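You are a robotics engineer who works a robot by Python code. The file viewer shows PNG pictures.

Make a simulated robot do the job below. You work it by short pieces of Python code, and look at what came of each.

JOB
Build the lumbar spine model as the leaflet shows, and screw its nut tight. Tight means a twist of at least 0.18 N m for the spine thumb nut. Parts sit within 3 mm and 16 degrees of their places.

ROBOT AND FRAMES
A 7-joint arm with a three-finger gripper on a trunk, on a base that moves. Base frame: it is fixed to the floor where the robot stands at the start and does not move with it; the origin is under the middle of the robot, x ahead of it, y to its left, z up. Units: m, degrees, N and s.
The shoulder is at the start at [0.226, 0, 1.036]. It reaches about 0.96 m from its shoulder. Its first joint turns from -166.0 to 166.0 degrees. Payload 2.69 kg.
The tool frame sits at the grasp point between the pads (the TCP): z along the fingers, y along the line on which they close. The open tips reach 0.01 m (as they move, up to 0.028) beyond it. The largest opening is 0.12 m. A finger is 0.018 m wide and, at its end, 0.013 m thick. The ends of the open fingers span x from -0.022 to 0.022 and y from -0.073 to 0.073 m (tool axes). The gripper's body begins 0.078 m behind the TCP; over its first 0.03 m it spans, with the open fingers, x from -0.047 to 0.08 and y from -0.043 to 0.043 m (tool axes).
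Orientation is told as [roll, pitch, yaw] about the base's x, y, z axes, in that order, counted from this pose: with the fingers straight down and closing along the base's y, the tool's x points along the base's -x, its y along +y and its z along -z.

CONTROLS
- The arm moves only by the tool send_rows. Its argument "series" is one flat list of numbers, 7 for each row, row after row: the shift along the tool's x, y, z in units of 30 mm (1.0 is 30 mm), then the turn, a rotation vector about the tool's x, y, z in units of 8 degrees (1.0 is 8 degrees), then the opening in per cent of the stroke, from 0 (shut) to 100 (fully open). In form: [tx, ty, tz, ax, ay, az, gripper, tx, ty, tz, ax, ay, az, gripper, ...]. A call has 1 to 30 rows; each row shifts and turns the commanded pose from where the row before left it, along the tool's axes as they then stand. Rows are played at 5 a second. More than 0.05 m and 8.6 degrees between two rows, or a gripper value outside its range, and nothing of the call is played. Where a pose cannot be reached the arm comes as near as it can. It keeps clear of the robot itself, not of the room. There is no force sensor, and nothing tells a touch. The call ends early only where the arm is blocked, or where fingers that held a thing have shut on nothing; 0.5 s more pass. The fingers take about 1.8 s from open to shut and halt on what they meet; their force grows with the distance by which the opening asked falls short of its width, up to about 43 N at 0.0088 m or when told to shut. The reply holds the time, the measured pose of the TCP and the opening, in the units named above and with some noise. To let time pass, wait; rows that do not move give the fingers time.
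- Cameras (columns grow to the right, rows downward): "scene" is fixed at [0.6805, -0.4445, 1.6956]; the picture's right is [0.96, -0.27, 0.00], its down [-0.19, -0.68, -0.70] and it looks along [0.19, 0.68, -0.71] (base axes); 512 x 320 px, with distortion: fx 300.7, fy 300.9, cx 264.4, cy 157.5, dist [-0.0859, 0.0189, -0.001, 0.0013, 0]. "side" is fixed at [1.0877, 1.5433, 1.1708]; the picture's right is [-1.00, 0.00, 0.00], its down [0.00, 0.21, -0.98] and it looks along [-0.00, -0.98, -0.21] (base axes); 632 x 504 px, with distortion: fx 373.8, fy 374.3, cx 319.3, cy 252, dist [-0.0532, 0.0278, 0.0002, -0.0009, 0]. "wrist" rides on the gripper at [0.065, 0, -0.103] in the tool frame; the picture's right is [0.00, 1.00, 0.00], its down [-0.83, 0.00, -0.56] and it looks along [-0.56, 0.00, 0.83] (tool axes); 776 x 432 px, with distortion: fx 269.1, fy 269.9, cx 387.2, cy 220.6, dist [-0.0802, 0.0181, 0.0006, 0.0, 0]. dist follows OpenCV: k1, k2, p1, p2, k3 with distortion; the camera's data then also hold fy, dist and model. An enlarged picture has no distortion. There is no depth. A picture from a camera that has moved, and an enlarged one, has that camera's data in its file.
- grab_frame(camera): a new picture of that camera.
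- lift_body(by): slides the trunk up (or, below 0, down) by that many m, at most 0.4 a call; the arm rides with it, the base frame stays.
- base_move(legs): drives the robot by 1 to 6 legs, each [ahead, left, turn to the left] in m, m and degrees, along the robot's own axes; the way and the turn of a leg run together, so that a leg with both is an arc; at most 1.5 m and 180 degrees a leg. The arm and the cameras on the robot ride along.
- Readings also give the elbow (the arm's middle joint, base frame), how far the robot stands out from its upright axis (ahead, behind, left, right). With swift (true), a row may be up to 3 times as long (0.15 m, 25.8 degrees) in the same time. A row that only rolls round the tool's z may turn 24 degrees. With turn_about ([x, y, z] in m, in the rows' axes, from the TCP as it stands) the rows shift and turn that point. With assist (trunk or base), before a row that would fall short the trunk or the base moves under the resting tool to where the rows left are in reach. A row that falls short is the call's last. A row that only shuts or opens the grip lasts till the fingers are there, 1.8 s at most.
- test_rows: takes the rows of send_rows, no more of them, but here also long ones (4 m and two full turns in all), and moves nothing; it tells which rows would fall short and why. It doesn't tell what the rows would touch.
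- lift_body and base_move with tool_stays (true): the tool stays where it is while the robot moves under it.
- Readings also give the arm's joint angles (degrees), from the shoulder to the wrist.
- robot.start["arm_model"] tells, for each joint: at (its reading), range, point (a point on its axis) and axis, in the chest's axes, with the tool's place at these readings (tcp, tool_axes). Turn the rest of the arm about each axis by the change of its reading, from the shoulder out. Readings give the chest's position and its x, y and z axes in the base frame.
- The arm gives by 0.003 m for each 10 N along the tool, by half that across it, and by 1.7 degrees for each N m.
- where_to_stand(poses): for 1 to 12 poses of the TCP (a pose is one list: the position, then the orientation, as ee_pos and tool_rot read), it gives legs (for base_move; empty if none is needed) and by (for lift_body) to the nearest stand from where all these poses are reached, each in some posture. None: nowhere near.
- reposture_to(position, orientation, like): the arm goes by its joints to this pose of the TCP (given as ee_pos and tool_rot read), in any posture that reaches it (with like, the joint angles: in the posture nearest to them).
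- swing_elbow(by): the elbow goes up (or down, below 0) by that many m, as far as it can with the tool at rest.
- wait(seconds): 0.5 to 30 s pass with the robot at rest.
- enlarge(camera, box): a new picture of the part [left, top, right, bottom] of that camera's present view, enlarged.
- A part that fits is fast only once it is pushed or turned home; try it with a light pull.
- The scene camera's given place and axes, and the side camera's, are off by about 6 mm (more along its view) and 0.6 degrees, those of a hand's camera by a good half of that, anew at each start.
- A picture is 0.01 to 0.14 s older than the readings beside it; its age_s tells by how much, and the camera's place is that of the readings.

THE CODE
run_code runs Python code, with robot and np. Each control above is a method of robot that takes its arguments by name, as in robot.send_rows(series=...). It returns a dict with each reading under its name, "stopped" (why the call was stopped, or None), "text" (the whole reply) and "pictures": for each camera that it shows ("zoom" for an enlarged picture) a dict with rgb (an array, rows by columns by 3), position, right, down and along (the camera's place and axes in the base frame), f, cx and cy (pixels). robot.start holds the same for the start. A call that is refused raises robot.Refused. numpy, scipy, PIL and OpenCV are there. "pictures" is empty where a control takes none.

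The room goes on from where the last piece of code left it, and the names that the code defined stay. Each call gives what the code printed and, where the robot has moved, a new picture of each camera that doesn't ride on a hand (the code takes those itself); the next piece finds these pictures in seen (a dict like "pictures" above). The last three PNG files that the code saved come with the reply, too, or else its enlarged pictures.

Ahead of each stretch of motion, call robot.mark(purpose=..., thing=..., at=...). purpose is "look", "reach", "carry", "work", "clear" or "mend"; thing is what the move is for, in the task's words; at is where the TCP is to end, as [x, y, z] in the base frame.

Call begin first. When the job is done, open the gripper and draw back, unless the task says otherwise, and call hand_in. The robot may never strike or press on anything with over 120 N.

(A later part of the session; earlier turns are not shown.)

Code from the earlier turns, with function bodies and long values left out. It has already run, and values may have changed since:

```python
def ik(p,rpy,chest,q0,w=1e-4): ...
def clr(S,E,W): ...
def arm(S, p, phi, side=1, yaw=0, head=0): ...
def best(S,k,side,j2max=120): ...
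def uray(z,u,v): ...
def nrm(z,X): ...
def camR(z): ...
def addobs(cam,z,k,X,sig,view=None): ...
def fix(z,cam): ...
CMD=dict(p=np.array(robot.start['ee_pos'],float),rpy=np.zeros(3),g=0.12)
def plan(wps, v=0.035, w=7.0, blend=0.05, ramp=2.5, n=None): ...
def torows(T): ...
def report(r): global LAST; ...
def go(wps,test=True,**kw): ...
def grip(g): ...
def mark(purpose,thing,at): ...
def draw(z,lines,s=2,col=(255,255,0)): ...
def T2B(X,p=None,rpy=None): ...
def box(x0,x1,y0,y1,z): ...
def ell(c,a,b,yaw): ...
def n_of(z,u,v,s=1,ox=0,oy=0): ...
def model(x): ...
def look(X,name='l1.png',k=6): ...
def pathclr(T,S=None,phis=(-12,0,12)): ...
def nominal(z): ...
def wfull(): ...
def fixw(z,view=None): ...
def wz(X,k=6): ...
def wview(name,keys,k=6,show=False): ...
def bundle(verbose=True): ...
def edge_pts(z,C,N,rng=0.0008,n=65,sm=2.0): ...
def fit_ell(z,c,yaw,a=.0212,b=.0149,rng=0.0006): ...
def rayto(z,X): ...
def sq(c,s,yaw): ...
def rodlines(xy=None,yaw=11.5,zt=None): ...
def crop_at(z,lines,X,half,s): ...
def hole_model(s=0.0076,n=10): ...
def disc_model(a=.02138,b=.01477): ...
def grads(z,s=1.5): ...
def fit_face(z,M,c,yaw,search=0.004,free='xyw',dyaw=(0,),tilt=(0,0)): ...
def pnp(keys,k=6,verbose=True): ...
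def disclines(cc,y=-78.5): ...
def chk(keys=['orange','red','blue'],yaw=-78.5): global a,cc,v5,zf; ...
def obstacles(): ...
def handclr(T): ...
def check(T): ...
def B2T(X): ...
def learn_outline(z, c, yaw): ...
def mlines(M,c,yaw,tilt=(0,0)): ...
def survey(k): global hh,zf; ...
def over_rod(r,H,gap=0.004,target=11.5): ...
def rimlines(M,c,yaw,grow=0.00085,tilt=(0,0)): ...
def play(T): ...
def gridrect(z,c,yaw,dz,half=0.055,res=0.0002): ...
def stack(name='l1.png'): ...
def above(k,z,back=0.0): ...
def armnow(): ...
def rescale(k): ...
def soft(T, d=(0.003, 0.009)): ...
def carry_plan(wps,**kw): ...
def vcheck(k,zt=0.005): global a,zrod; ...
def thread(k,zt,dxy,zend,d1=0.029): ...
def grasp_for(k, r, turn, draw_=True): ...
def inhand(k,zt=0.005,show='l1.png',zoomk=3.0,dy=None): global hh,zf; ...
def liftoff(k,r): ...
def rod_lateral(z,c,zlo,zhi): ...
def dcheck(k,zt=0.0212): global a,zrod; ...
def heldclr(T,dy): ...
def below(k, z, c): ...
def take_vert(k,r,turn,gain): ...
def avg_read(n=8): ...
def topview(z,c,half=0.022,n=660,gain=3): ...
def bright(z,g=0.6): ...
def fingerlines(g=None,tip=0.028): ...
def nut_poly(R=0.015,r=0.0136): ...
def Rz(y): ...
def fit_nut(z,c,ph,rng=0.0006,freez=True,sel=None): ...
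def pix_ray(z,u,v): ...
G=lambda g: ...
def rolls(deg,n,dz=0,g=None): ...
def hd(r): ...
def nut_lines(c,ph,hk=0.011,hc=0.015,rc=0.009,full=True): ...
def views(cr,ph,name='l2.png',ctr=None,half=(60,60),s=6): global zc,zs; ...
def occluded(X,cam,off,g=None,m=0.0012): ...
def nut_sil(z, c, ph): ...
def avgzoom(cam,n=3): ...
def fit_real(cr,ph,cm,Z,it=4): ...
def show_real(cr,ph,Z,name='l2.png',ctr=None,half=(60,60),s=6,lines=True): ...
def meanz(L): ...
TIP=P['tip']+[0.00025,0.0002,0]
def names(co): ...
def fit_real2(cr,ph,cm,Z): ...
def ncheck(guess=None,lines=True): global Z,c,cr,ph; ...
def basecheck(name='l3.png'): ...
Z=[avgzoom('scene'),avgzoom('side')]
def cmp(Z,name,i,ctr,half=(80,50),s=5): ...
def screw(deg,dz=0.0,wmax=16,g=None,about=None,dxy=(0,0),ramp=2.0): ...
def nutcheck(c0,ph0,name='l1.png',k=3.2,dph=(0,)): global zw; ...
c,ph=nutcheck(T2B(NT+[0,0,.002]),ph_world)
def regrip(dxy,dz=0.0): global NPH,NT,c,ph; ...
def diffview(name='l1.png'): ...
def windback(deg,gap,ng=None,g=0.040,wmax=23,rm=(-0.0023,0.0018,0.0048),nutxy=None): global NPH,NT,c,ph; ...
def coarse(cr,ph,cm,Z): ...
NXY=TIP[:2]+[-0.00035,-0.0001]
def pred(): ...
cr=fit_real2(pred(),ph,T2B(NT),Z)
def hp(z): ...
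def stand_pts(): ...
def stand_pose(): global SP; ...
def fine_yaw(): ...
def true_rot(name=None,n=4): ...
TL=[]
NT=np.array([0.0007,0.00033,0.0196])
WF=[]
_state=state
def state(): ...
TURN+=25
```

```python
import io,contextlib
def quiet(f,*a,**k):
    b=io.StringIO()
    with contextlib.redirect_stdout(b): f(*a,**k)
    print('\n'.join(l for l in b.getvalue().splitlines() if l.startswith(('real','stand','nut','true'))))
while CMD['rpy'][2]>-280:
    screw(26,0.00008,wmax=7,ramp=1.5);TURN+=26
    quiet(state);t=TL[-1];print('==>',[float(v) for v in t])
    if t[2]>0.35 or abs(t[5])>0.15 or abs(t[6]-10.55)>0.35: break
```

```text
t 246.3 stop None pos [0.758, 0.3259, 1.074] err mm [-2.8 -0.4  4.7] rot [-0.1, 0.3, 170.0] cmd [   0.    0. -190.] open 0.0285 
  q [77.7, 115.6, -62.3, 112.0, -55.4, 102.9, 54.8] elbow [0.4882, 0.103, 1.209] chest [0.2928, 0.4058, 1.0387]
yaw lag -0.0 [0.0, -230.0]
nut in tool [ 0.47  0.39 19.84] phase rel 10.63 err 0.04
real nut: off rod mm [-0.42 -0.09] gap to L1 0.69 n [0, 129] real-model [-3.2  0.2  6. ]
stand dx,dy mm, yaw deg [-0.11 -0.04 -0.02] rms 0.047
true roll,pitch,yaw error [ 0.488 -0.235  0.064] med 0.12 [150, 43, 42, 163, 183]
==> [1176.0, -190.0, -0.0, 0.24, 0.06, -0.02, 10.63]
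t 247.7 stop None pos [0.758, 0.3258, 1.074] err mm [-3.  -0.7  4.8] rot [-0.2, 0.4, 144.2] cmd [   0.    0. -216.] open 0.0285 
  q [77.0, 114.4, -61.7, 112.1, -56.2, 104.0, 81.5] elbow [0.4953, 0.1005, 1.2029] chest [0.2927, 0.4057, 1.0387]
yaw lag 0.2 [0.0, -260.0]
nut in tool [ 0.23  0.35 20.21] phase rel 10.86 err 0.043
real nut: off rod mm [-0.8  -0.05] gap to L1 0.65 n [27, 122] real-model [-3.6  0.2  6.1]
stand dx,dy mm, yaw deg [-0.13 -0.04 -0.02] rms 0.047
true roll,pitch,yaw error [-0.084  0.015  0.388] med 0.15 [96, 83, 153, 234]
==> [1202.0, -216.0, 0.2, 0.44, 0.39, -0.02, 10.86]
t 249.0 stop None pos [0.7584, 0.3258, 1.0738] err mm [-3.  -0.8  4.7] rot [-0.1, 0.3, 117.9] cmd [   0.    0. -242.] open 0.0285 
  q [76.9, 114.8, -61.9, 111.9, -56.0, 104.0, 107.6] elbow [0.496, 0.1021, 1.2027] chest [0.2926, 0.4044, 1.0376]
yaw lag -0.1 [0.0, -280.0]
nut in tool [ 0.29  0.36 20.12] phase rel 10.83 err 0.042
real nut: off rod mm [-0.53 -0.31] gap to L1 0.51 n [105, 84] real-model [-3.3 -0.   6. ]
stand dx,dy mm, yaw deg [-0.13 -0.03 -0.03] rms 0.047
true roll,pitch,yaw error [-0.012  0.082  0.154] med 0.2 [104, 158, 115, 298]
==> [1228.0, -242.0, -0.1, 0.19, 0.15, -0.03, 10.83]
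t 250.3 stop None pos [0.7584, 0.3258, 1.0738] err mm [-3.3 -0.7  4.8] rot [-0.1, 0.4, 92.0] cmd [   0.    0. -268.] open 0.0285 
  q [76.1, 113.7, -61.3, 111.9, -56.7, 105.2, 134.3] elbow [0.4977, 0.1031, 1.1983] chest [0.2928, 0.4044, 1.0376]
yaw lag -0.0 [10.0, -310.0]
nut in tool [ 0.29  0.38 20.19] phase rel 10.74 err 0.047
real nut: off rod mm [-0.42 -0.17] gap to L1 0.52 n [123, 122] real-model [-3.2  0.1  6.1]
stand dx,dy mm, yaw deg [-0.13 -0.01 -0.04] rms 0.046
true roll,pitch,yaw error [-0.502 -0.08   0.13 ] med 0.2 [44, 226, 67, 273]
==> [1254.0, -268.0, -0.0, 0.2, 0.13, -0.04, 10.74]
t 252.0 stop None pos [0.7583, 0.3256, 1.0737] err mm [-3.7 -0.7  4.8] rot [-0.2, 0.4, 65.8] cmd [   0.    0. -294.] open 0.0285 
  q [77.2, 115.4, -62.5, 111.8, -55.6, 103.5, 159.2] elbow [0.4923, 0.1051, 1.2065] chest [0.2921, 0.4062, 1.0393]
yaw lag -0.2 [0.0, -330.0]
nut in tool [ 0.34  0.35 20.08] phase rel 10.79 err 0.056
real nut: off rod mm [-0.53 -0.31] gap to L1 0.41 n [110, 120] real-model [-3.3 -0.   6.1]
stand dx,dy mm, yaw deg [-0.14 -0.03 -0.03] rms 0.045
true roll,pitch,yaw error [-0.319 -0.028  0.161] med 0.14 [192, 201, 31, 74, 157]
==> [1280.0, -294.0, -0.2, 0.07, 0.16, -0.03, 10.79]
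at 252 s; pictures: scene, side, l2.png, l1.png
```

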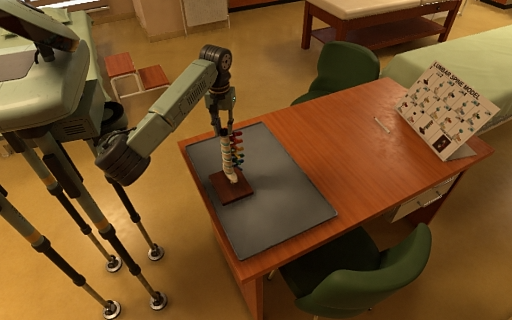

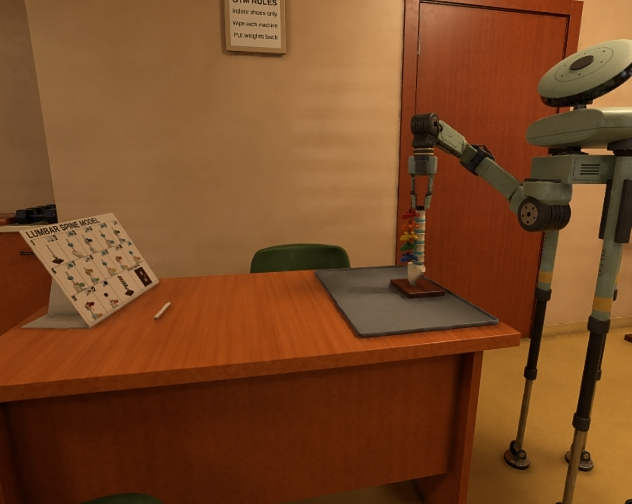

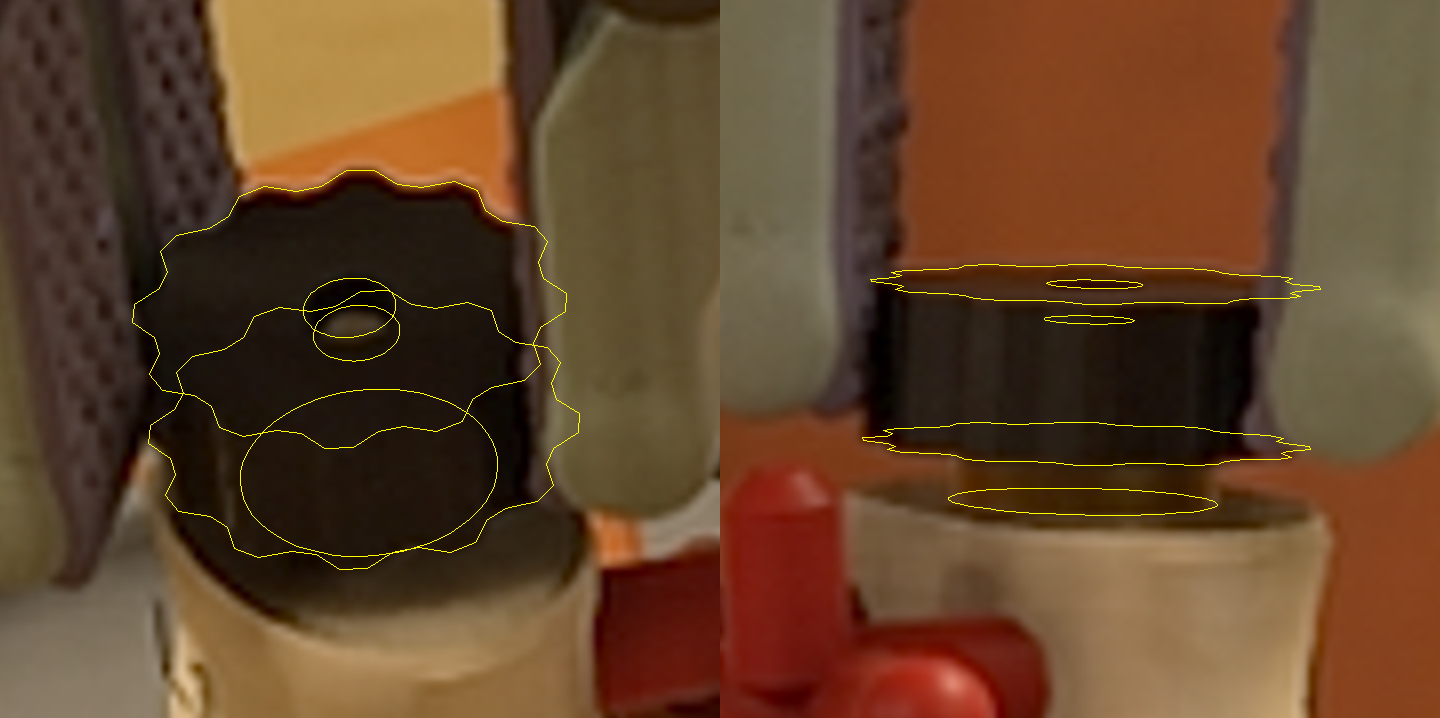

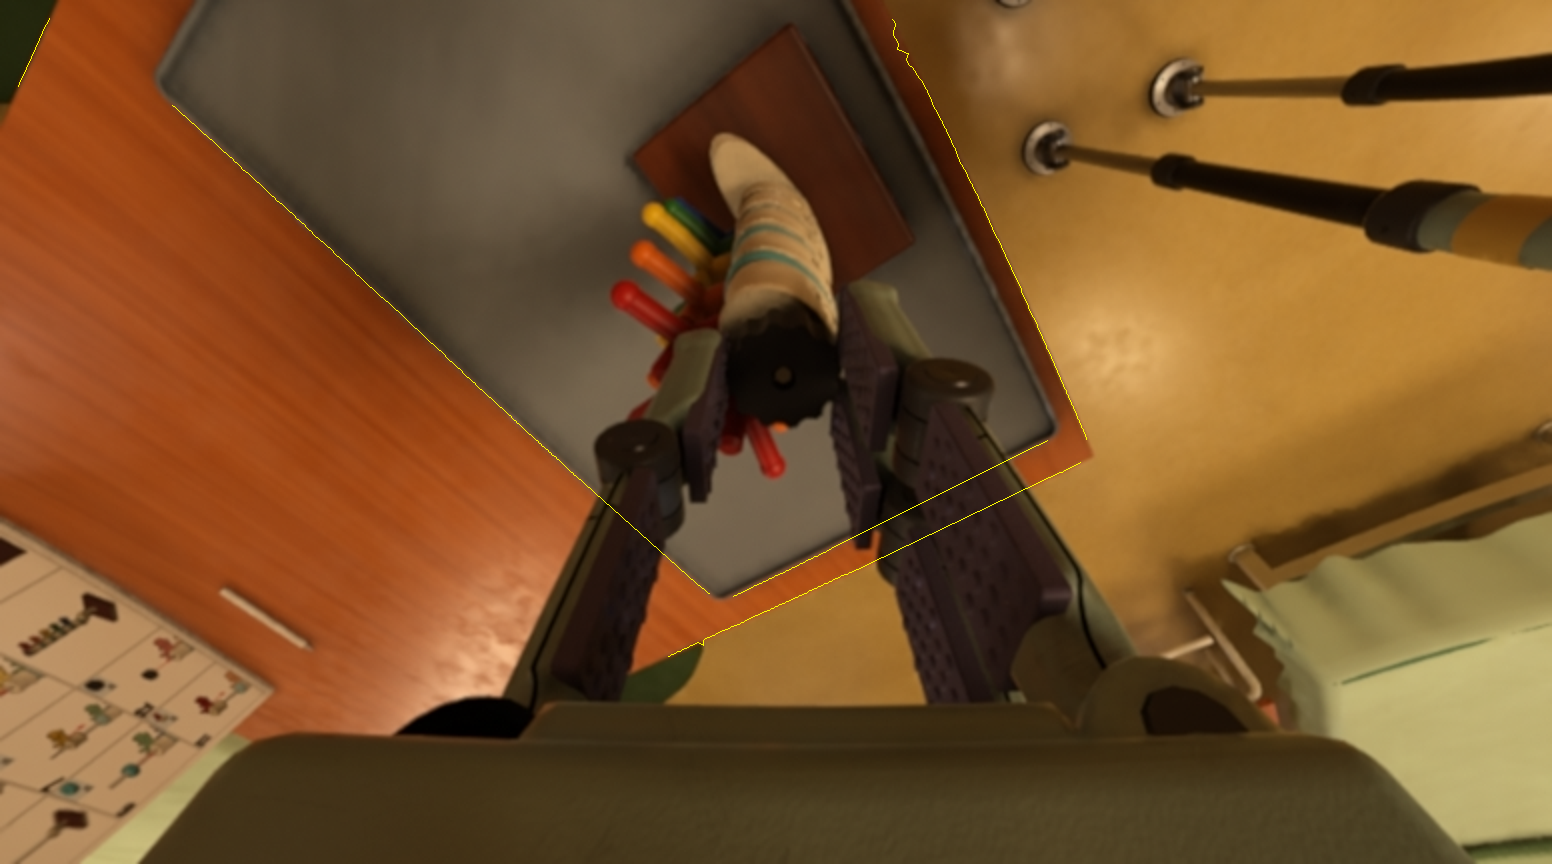

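```python
play(np.array([np.r_[CMD['p']+[0,0,0.002],CMD['rpy'],CMD['g']]]))
windback(318,0.0004,ng=[0.0003,0.0005,0.0200],rm=(-0.0029,0.0007,0.0040),nutxy=NXY+[-0.0001,-0.0001])
ncheck(pred());stand_pose();print(round(fine_yaw(),3))
```

```text
t 252.4 stop None pos [0.7583, 0.3256, 1.0737] err mm [-3.7 -0.7  2.8] rot [-0.2, 0.4, 65.7] cmd [   0.    0. -294.] open 0.0285 
  q [77.2, 115.5, -62.4, 111.8, -55.6, 103.4, 159.3] elbow [0.4923, 0.1051, 1.2065] chest [0.2923, 0.4062, 1.0392]
shift mm [-0.32 -1.04  0.46]
t 256.6 stop None pos [0.7563, 0.325, 1.0752] err mm [-5.3  0.1  3.8] rot [-0.1, 0.0, 24.0] cmd [ 0.  0. 24.] open 0.0393 
  q [72.7, 107.6, -57.9, 111.8, -59.9, 111.0, -154.1] elbow [0.5195, 0.0922, 1.1645] chest [0.2921, 0.4055, 1.0381]
yaw lag -0.0
nut in tool [-0.94  0.13 20.64] phase rel -7.56 err 0.029
nut in tool [-0.77  0.11 20.39] phase rel -7.55 err 0.044
real nut: off rod mm [-0.5 -0.2] gap to L1 0.32 n [120, 78] real-model [-4.2  0.5  4.6]
stand dx,dy mm, yaw deg [-0.14 -0.01 -0.03] rms 0.046
0.281
at 257 s; pictures: scene, side, l1.png, l2.png
```

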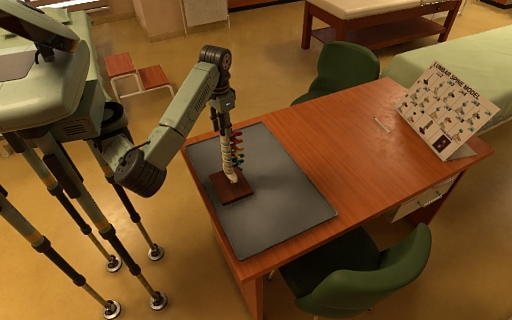

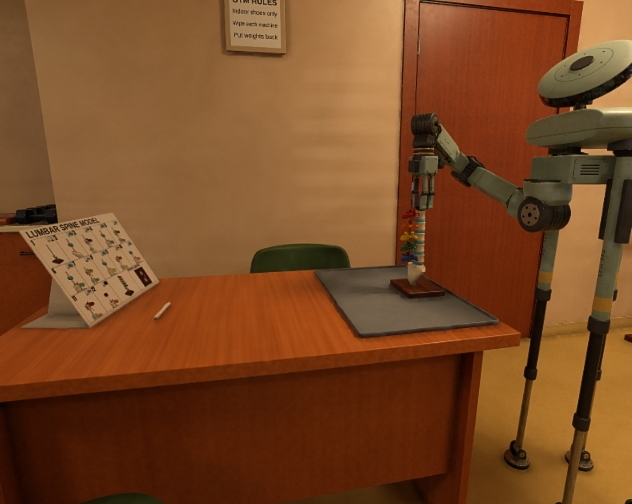

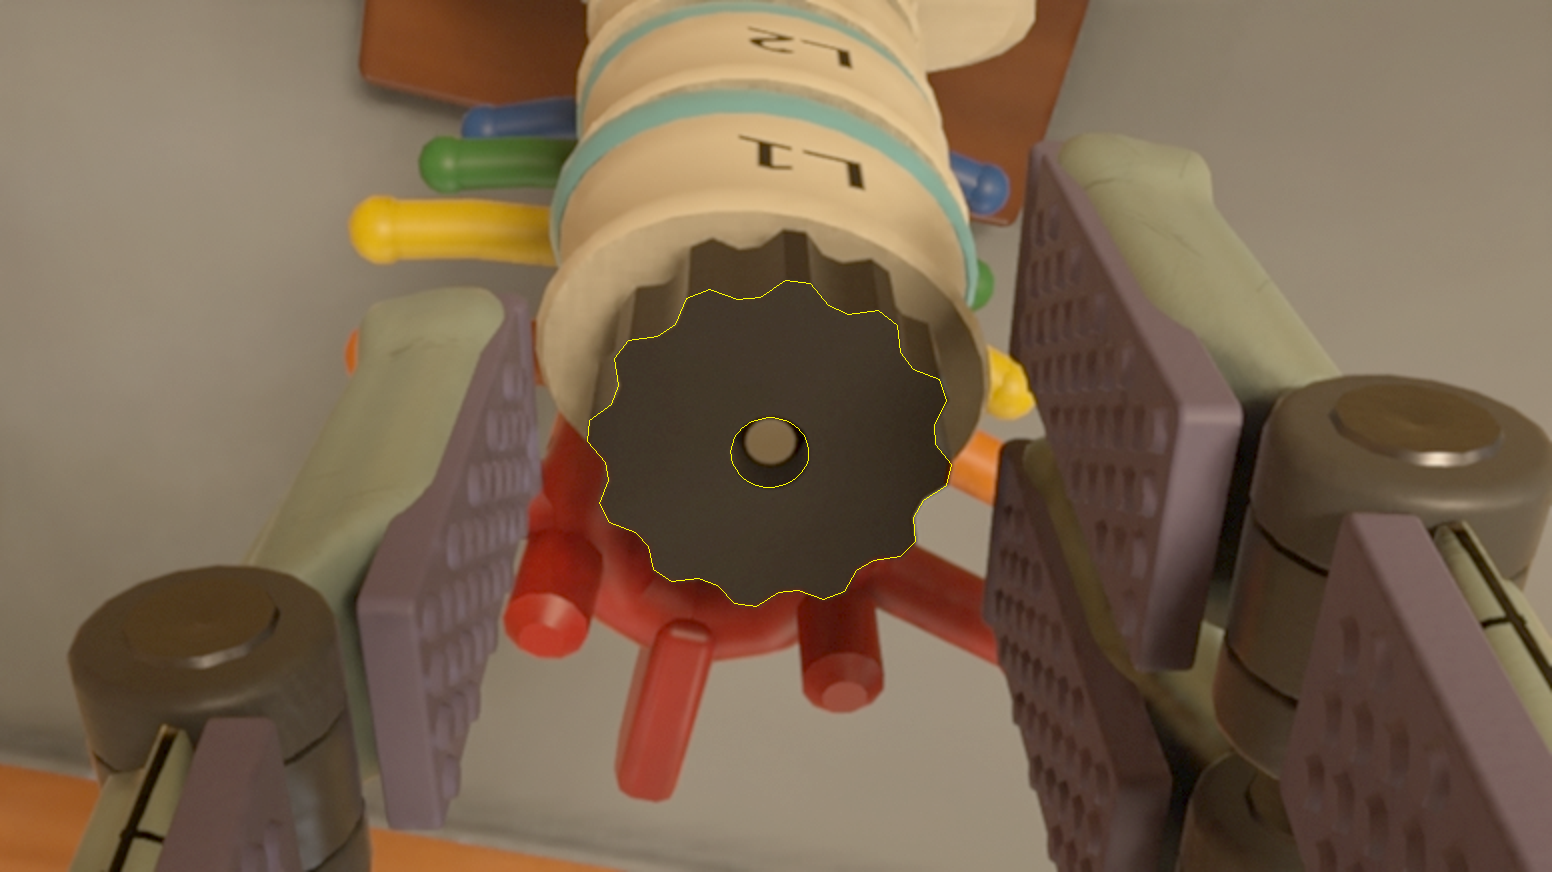

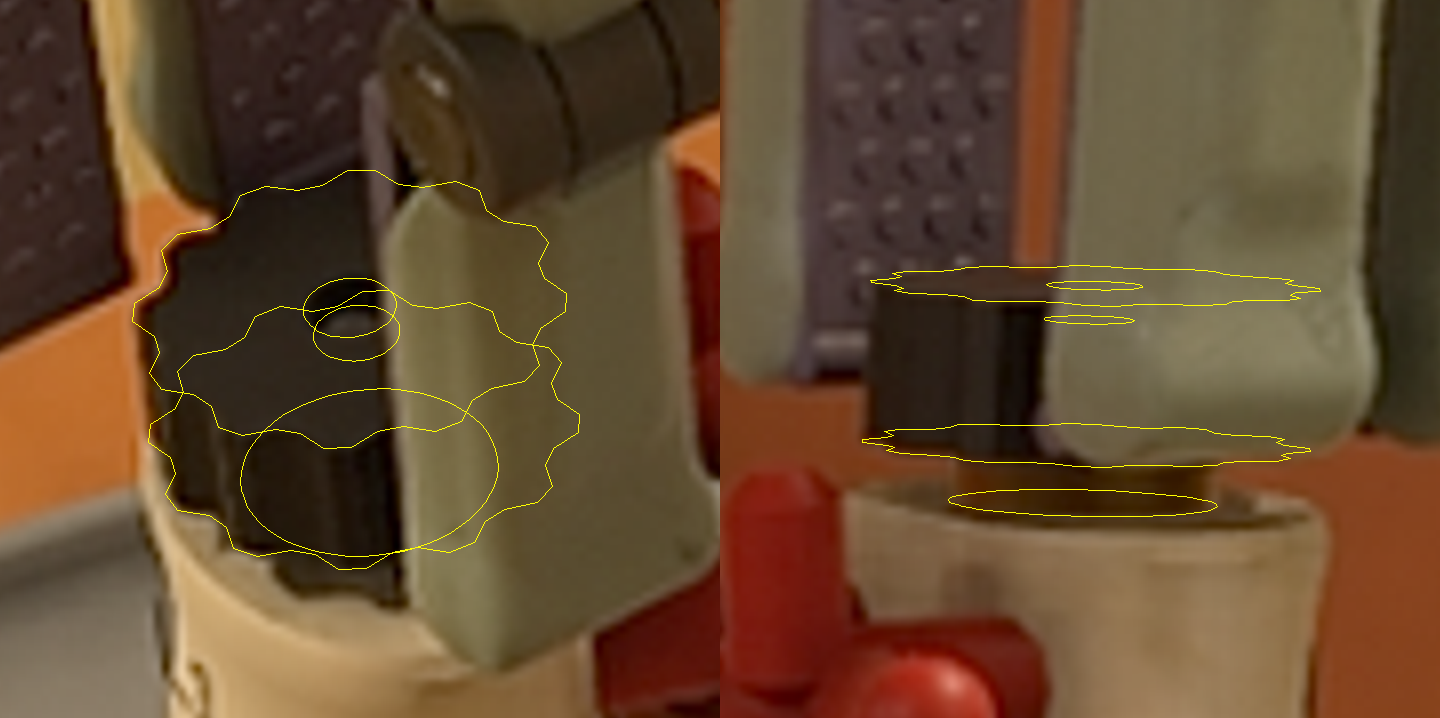

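```python
NXY=NXY+[-0.0001,-0.0001]
regrip([0.0005,0.0],-0.0005)
ncheck(pred());NT=(NT+B2T(c))/2;PH0=(ph-CMD['rpy'][2]+15)%30-15
dv=pred()-np.array([-3.2,0.2,6.0])/1000-T2B(NT);print('dv',dv*1000,PH0)
assert np.linalg.norm(dv[:2])<0.002 and -0.003<dv[2]<0
first=True
while CMD['rpy'][2]>-270:
    screw(28,-dv[2] if first else 0.00008,wmax=8,ramp=1.5,dxy=dv[:2] if first else (0,0));TURN+=28;first=False
    quiet(state);t=TL[-1];print('==>',[float(v) for v in t])
    if t[2]>0.35 or abs(t[5])>0.15 or abs(t[6]-PH0)>0.45 or np.linalg.norm(cr[:2]-NXY)>0.0013 or TURN>1470: break
```

```text
t 257.8 stop None pos [0.7567, 0.3252, 1.0754] err mm [-5.4  0.3  4.5] rot [-0.1, 0.0, 24.0] cmd [ 0.  0. 24.] open 0.0286 
  q [72.6, 107.7, -57.9, 111.8, -59.9, 111.1, -154.1] elbow [0.5195, 0.0922, 1.1645] chest [0.2921, 0.4055, 1.0381]
nut in tool [-0.42  0.07 20.51] phase rel -7.58 err 0.041
nut in tool [-0.49  0.06 20.61] phase rel -7.5 err 0.053
real nut: off rod mm [-0.49 -0.23] gap to L1 0.34 n [91, 83] real-model [-4.3  0.8  4.9]
dv [-1.0657  0.5926 -0.9753] -7.500540850348898
t 259.2 stop None pos [0.7568, 0.3257, 1.0746] err mm [-4.2  0.   4.7] rot [-0.1, 0.1, -4.1] cmd [ 0.  0. -4.] open 0.0286 
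  q [75.8, 112.8, -61.0, 111.8, -56.8, 105.9, -129.2] elbow [0.4995, 0.0953, 1.1936] chest [0.2927, 0.4063, 1.0381]
yaw lag -0.1 [10.0, -40.0]
nut in tool [-0.43  0.1  20.59] phase rel -7.69 err 0.036
real nut: off rod mm [-0.45 -0.44] gap to L1 0.35 n [114, 32] real-model [-3.2 -0.   6. ]
stand dx,dy mm, yaw deg [-0.14 -0.02 -0.03] rms 0.043
true roll,pitch,yaw error [0.024 0.236 0.181] med 0.16 [156, 121, 199, 163, 154, 331]
==> [1308.0, -4.0, -0.1, 0.19, 0.18, -0.03, -7.69]
t 260.5 stop None pos [0.757, 0.3261, 1.0745] err mm [-4.   0.2  4.7] rot [-0.2, 0.2, -31.9] cmd [  0.   0. -32.] open 0.0286 
  q [77.5, 115.8, -62.6, 111.7, -54.9, 103.1, -103.3] elbow [0.4925, 0.1032, 1.2103] chest [0.2927, 0.4063, 1.0377]
yaw lag 0.1 [0.0, -70.0]
nut in tool [-0.62  0.12 20.91] phase rel -7.73 err 0.05
real nut: off rod mm [-0.4  -0.21] gap to L1 0.22 n [86, 55] real-model [-3.1  0.2  5.9]
stand dx,dy mm, yaw deg [-0.13 -0.03 -0.04] rms 0.042
true roll,pitch,yaw error [0.119 0.207 0.325] med 0.16 [185, 182, 233, 101, 69, 281]
==> [1336.0, -32.0, 0.1, 0.33, 0.32, -0.04, -7.73]
t 261.8 stop None pos [0.7566, 0.3275, 1.075] err mm [-4.5  1.4  5.2] rot [-0.1, 0.1, -60.1] cmd [  0.   0. -60.] open 0.0286 
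  q [77.0, 114.9, -62.2, 111.8, -55.6, 103.8, -74.5] elbow [0.4952, 0.1001, 1.2046] chest [0.2927, 0.4064, 1.0382]
yaw lag -0.1 [0.0, -100.0]
nut in tool [-0.6   0.1  20.92] phase rel -7.68 err 0.049
real nut: off rod mm [-0.46 -0.3 ] gap to L1 0.15 n [87, 81] real-model [-3.2  0.1  5.9]
stand dx,dy mm, yaw deg [-0.13 -0.03 -0.04] rms 0.042
true roll,pitch,yaw error [-0.188 -0.104  0.383] med 0.16 [162, 176, 101, 70]
==> [1364.0, -60.0, -0.1, 0.17, 0.38, -0.04, -7.68]
t 263.2 stop None pos [0.7571, 0.3276, 1.0749] err mm [-4.2  1.4  5.2] rot [-0.1, 0.0, -88.2] cmd [  0.   0. -88.] open 0.0286 
  q [76.5, 114.2, -61.8, 111.8, -56.0, 104.4, -45.9] elbow [0.4991, 0.1001, 1.2012] chest [0.2926, 0.4062, 1.0381]
yaw lag -0.2 [0.0, -130.0]
nut in tool [-0.62  0.1  20.93] phase rel -7.69 err 0.05
real nut: off rod mm [-0.41 -0.33] gap to L1 0.05 n [157, 151] real-model [-3.2  0.1  5.9]
stand dx,dy mm, yaw deg [-0.14 -0.03 -0.04] rms 0.044
true roll,pitch,yaw error [-0.039 -0.114  0.182] med 0.29 [82, 177, 290, 68]
==> [1392.0, -88.0, -0.2, 0.09, 0.18, -0.04, -7.69]
t 264.5 stop None pos [0.7585, 0.3277, 1.0746] err mm [-3.   1.5  5. ] rot [0.0, 0.0, -116.4] cmd [   0.    0. -116.] open 0.0286 
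  q [76.9, 114.9, -62.2, 111.7, -55.7, 103.8, -18.3] elbow [0.4949, 0.099, 1.2059] chest [0.2927, 0.4065, 1.0379]
yaw lag -0.4 [0.0, -160.0]
nut in tool [-0.55  0.12 20.76] phase rel -7.86 err 0.051
real nut: off rod mm [-0.42 -0.37] gap to L1 -0.08 n [106, 180] real-model [-3.2  0.   5.9]
stand dx,dy mm, yaw deg [-0.14 -0.04 -0.04] rms 0.045
true roll,pitch,yaw error [-0.177  0.024 -0.123] med 0.1 [116, 102, 201, 112]
==> [1420.0, -116.0, -0.4, -0.09, -0.12, -0.04, -7.86]
t 265.8 stop None pos [0.7588, 0.3273, 1.0746] err mm [-2.9  1.3  5.1] rot [0.2, 0.0, -143.9] cmd [   0.    0. -144.] open 0.0286 
  q [76.5, 114.2, -61.7, 111.7, -56.1, 104.5, 9.8] elbow [0.4969, 0.0997, 1.2008] chest [0.2912, 0.4068, 1.0381]
yaw lag 0.1 [0.0, -180.0]
nut in tool [-0.37  0.11 20.47] phase rel -7.86 err 0.044
real nut: off rod mm [-0.42 -0.23] gap to L1 -0.19 n [56, 146] real-model [-3.2  0.2  5.8]
stand dx,dy mm, yaw deg [-0.15 -0.05 -0.05] rms 0.045
true roll,pitch,yaw error [ 0.34   0.671 -0.074] med 0.21 [115, 196, 174, 31, 31]
==> [1448.0, -144.0, 0.1, 0.27, -0.07, -0.05, -7.86]
t 267.2 stop None pos [0.758, 0.3265, 1.0739] err mm [-3.8  0.7  4.5] rot [0.1, 0.1, -171.8] cmd [   0.    0. -172.] open 0.0286 
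  q [76.9, 114.7, -62.1, 111.7, -55.9, 103.9, 37.2] elbow [0.4966, 0.1017, 1.2047] chest [0.2911, 0.4067, 1.0385]
yaw lag 0.2 [0.0, -210.0]
nut in tool [-0.35  0.11 20.33] phase rel -7.85 err 0.034
real nut: off rod mm [-0.62 -0.15] gap to L1 -0.24 n [0, 110] real-model [-3.4  0.3  5.9]
stand dx,dy mm, yaw deg [-0.19 -0.05 -0.03] rms 0.047
true roll,pitch,yaw error [-0.518  0.166  0.615] med 0.17 [169, 99, 89, 107, 120]
==> [1476.0, -172.0, 0.2, 0.5, 0.61, -0.03, -7.85]
at 267 s; pictures: scene, side, l2.png, l1.png
```

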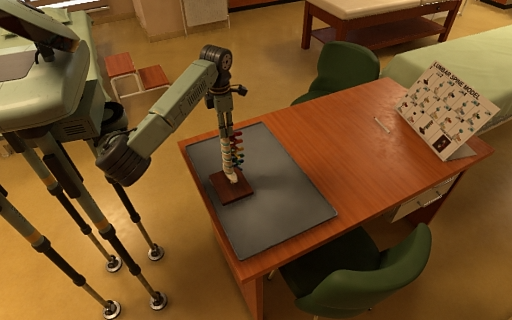

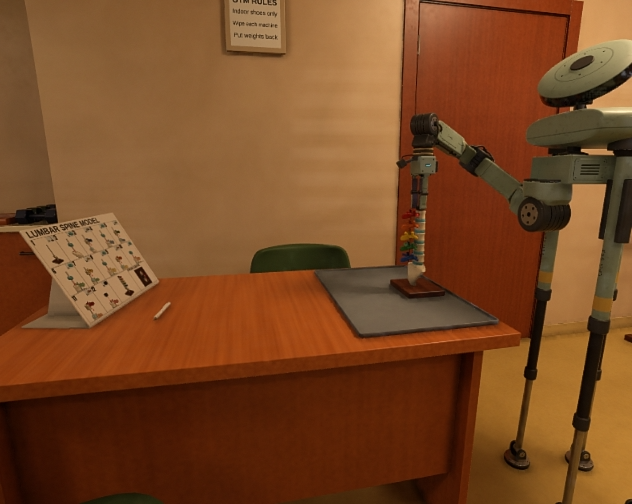

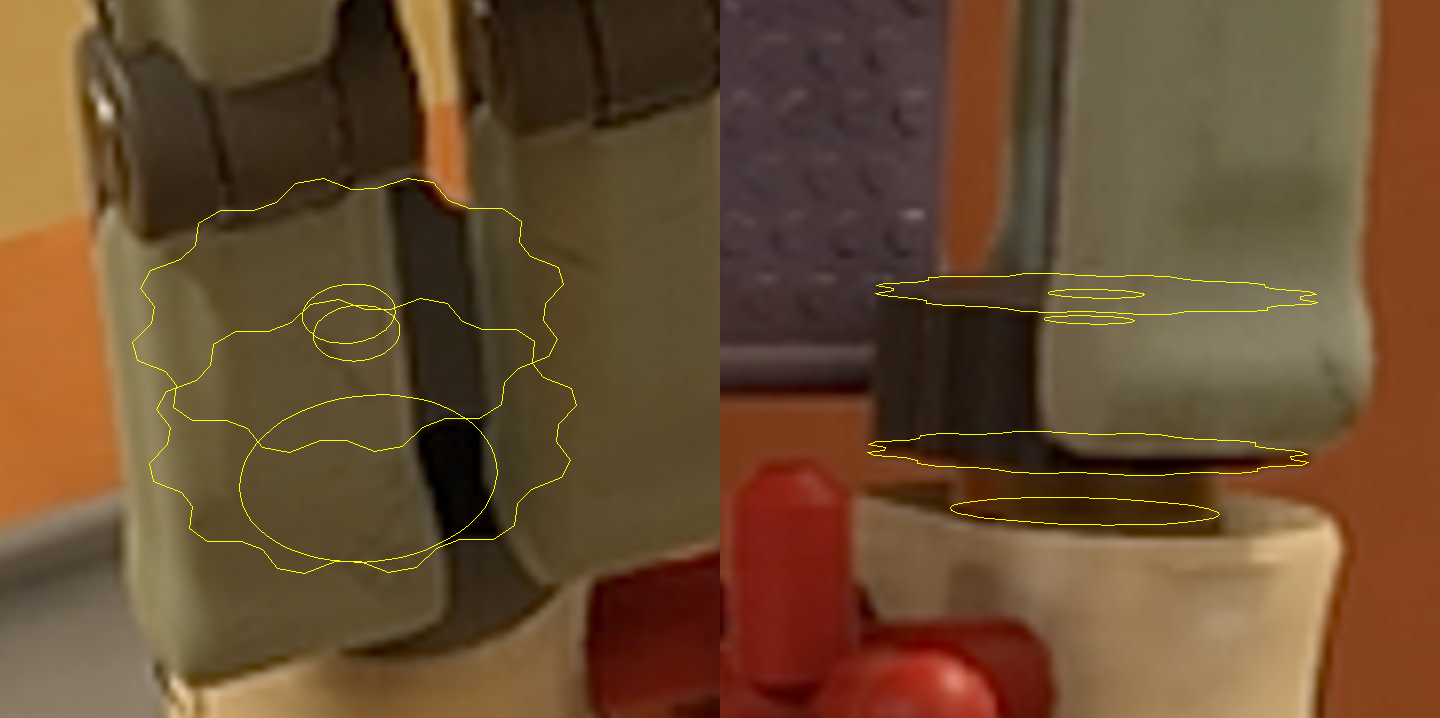

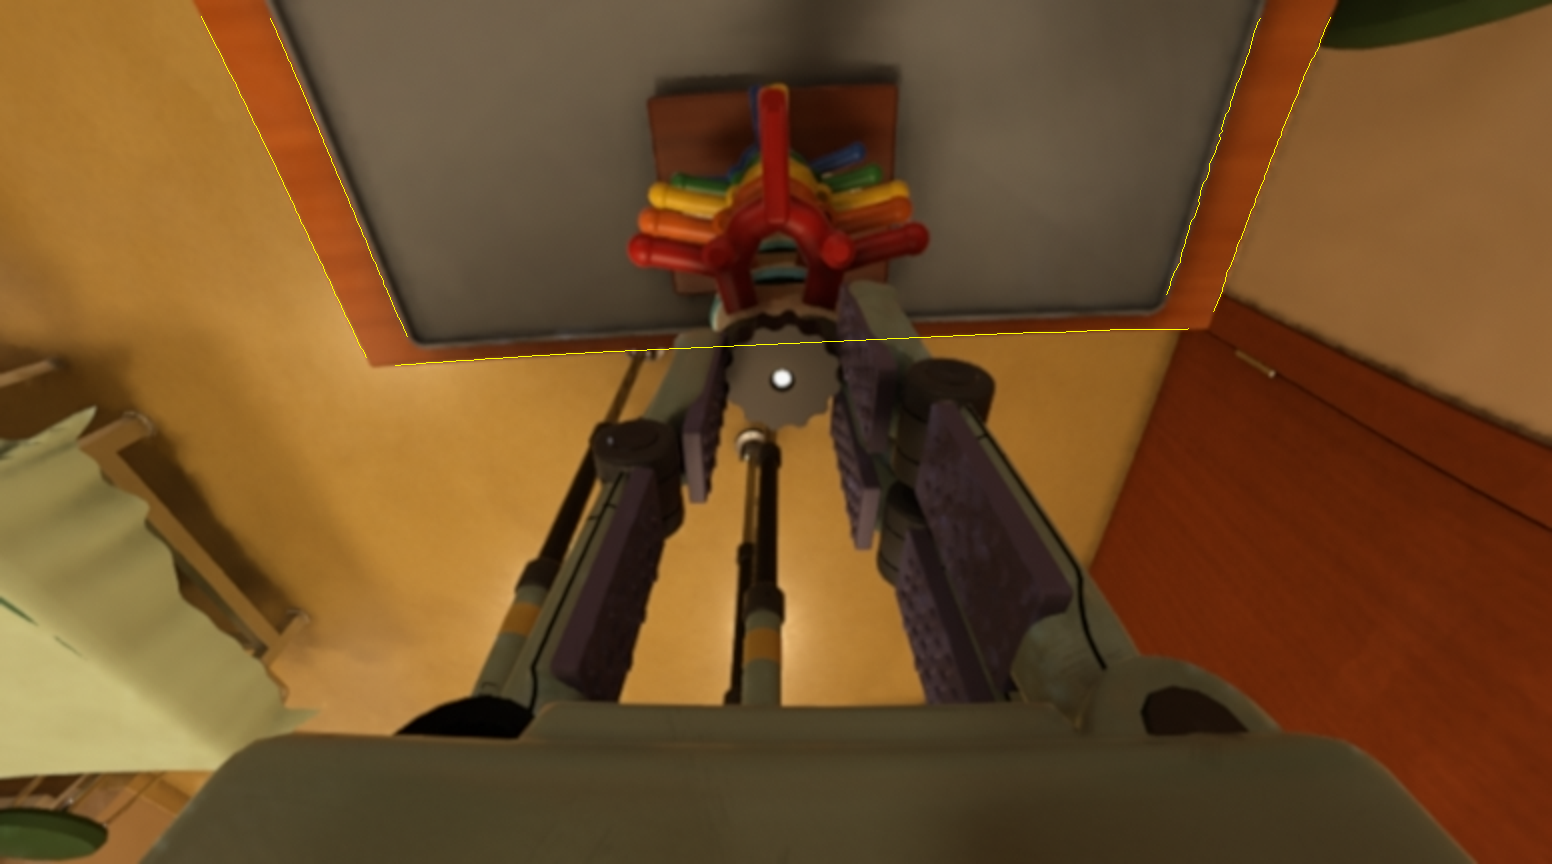

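```python
screw(16,0.00005,wmax=6,ramp=1.5);TURN+=16
quiet(state);t=TL[-1];print('==>',[float(v) for v in t])
cmp(Z,'l1.png',1,TIP+[0.02,0,-0.04],(85,100),4)
```

```text
t 268.2 stop None pos [0.7578, 0.326, 1.0739] err mm [-4.1  0.3  4.5] rot [0.2, 0.1, 172.6] cmd [   0.    0. -188.] open 0.0286 
  q [77.1, 115.1, -62.3, 111.8, -55.8, 103.5, 52.5] elbow [0.4904, 0.1004, 1.2066] chest [0.2916, 0.4058, 1.0374]
yaw lag 0.6 [0.0, -230.0]
nut in tool [-0.16  0.12 20.06] phase rel -7.79 err 0.041
real nut: off rod mm [-0.75 -0.12] gap to L1 -0.24 n [0, 138] real-model [-3.5  0.3  5.9]
stand dx,dy mm, yaw deg [-0.57 -0.29 -0.37] rms 0.05
true roll,pitch,yaw error [-0.422 -0.044  0.947] med 0.15 [154, 50, 48, 157, 176]
==> [1492.0, -188.0, 0.6, 0.8, 0.95, -0.37, -7.79]
at 268 s; pictures: scene, side, l2.png, l1.png
```

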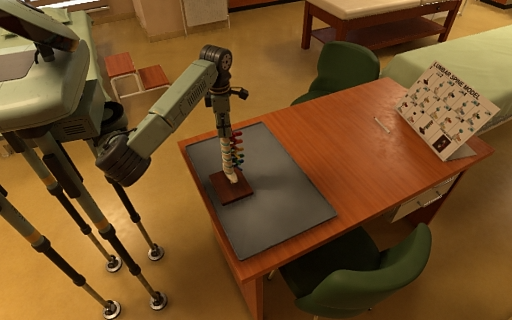

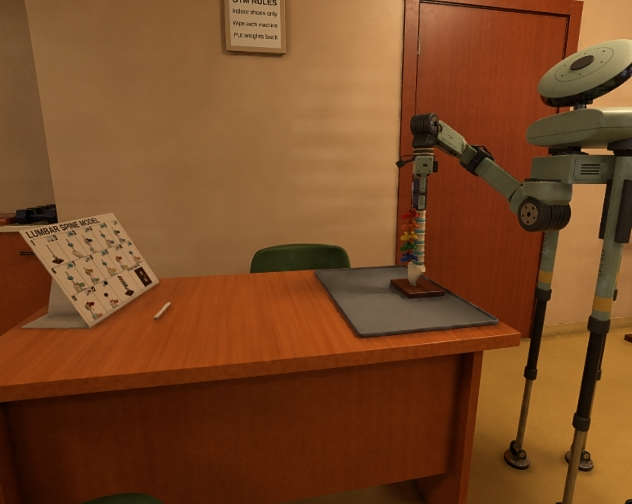

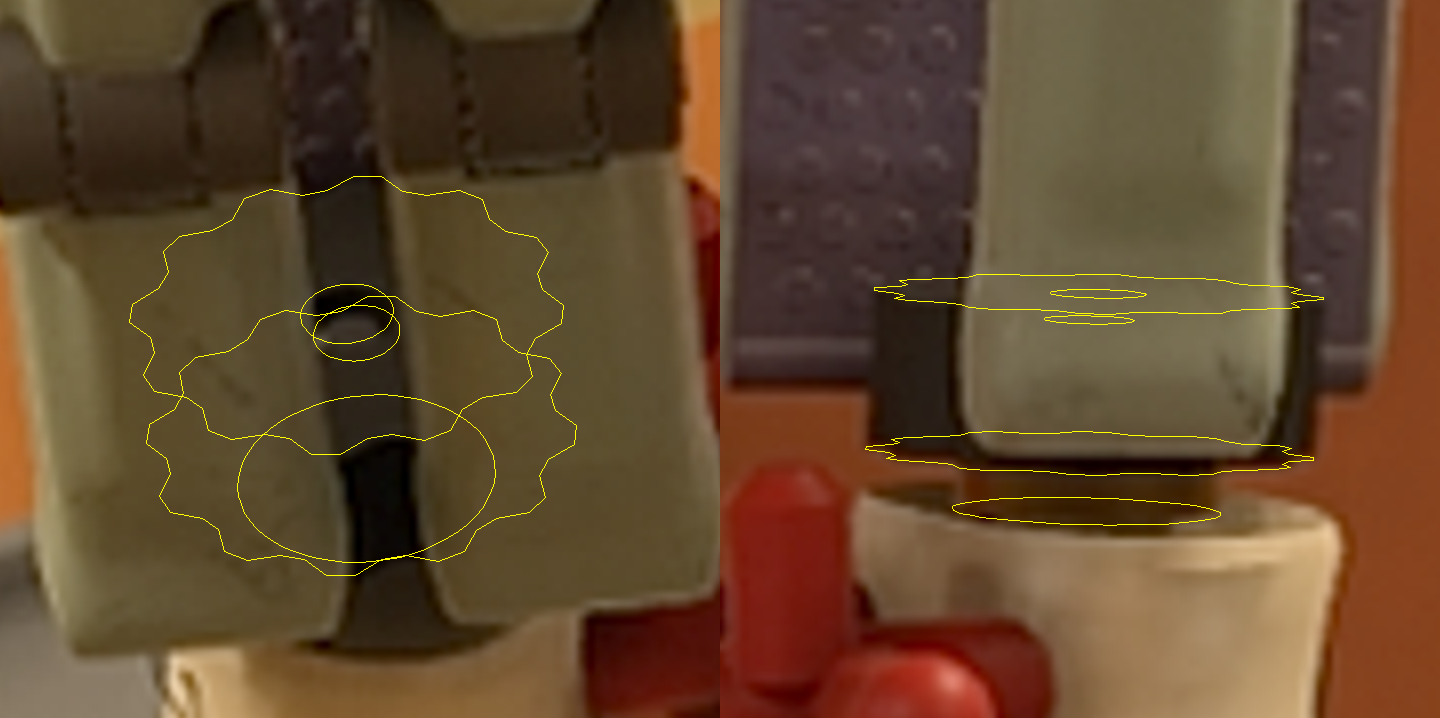

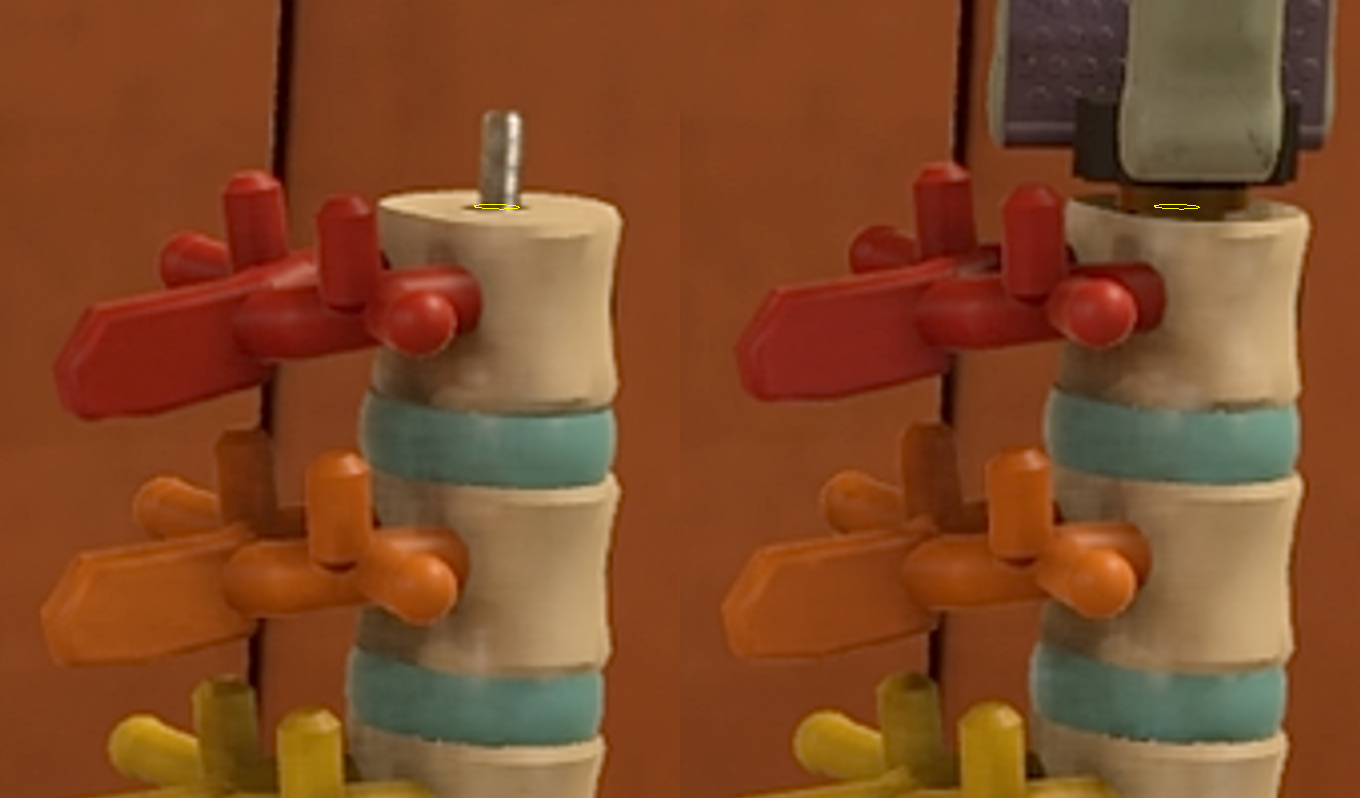

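```python
screw(3,0.001,wmax=1.5,ramp=1.0);TURN+=3
quiet(state);t=TL[-1];print('==>',[float(v) for v in t])
fr=np.array([[float(v) for v in t] for t in TL if t[0]<=1448]);print('free-running fine lag',fr[:,3].mean().round(2),'+-',fr[:,3].std().round(2))
```

```text
t 269.1 stop None pos [0.7587, 0.3257, 1.0737] err mm [-3.2  0.   5.3] rot [0.2, 0.0, 169.6] cmd [   0.    0. -191.] open 0.0286 
  q [77.5, 115.7, -62.6, 111.8, -55.4, 103.0, 55.2] elbow [0.4907, 0.1025, 1.2109] chest [0.2918, 0.4058, 1.0373]
yaw lag 0.6 [0.0, -230.0]
nut in tool [-0.25  0.11 20.2 ] phase rel -7.68 err 0.038
real nut: off rod mm [-0.75 -0.13] gap to L1 -0.17 n [0, 153] real-model [-3.5  0.3  7. ]
stand dx,dy mm, yaw deg [-0.57 -0.29 -0.37] rms 0.049
true roll,pitch,yaw error [-0.156 -0.154  0.791] med 0.17 [150, 40, 40, 167, 188]
==> [1495.0, -191.0, 0.6, 0.72, 0.79, -0.37, -7.68]
free-running fine lag 0.22 +- 0.13
at 269 s; pictures: scene, side, l2.png, l1.png
```

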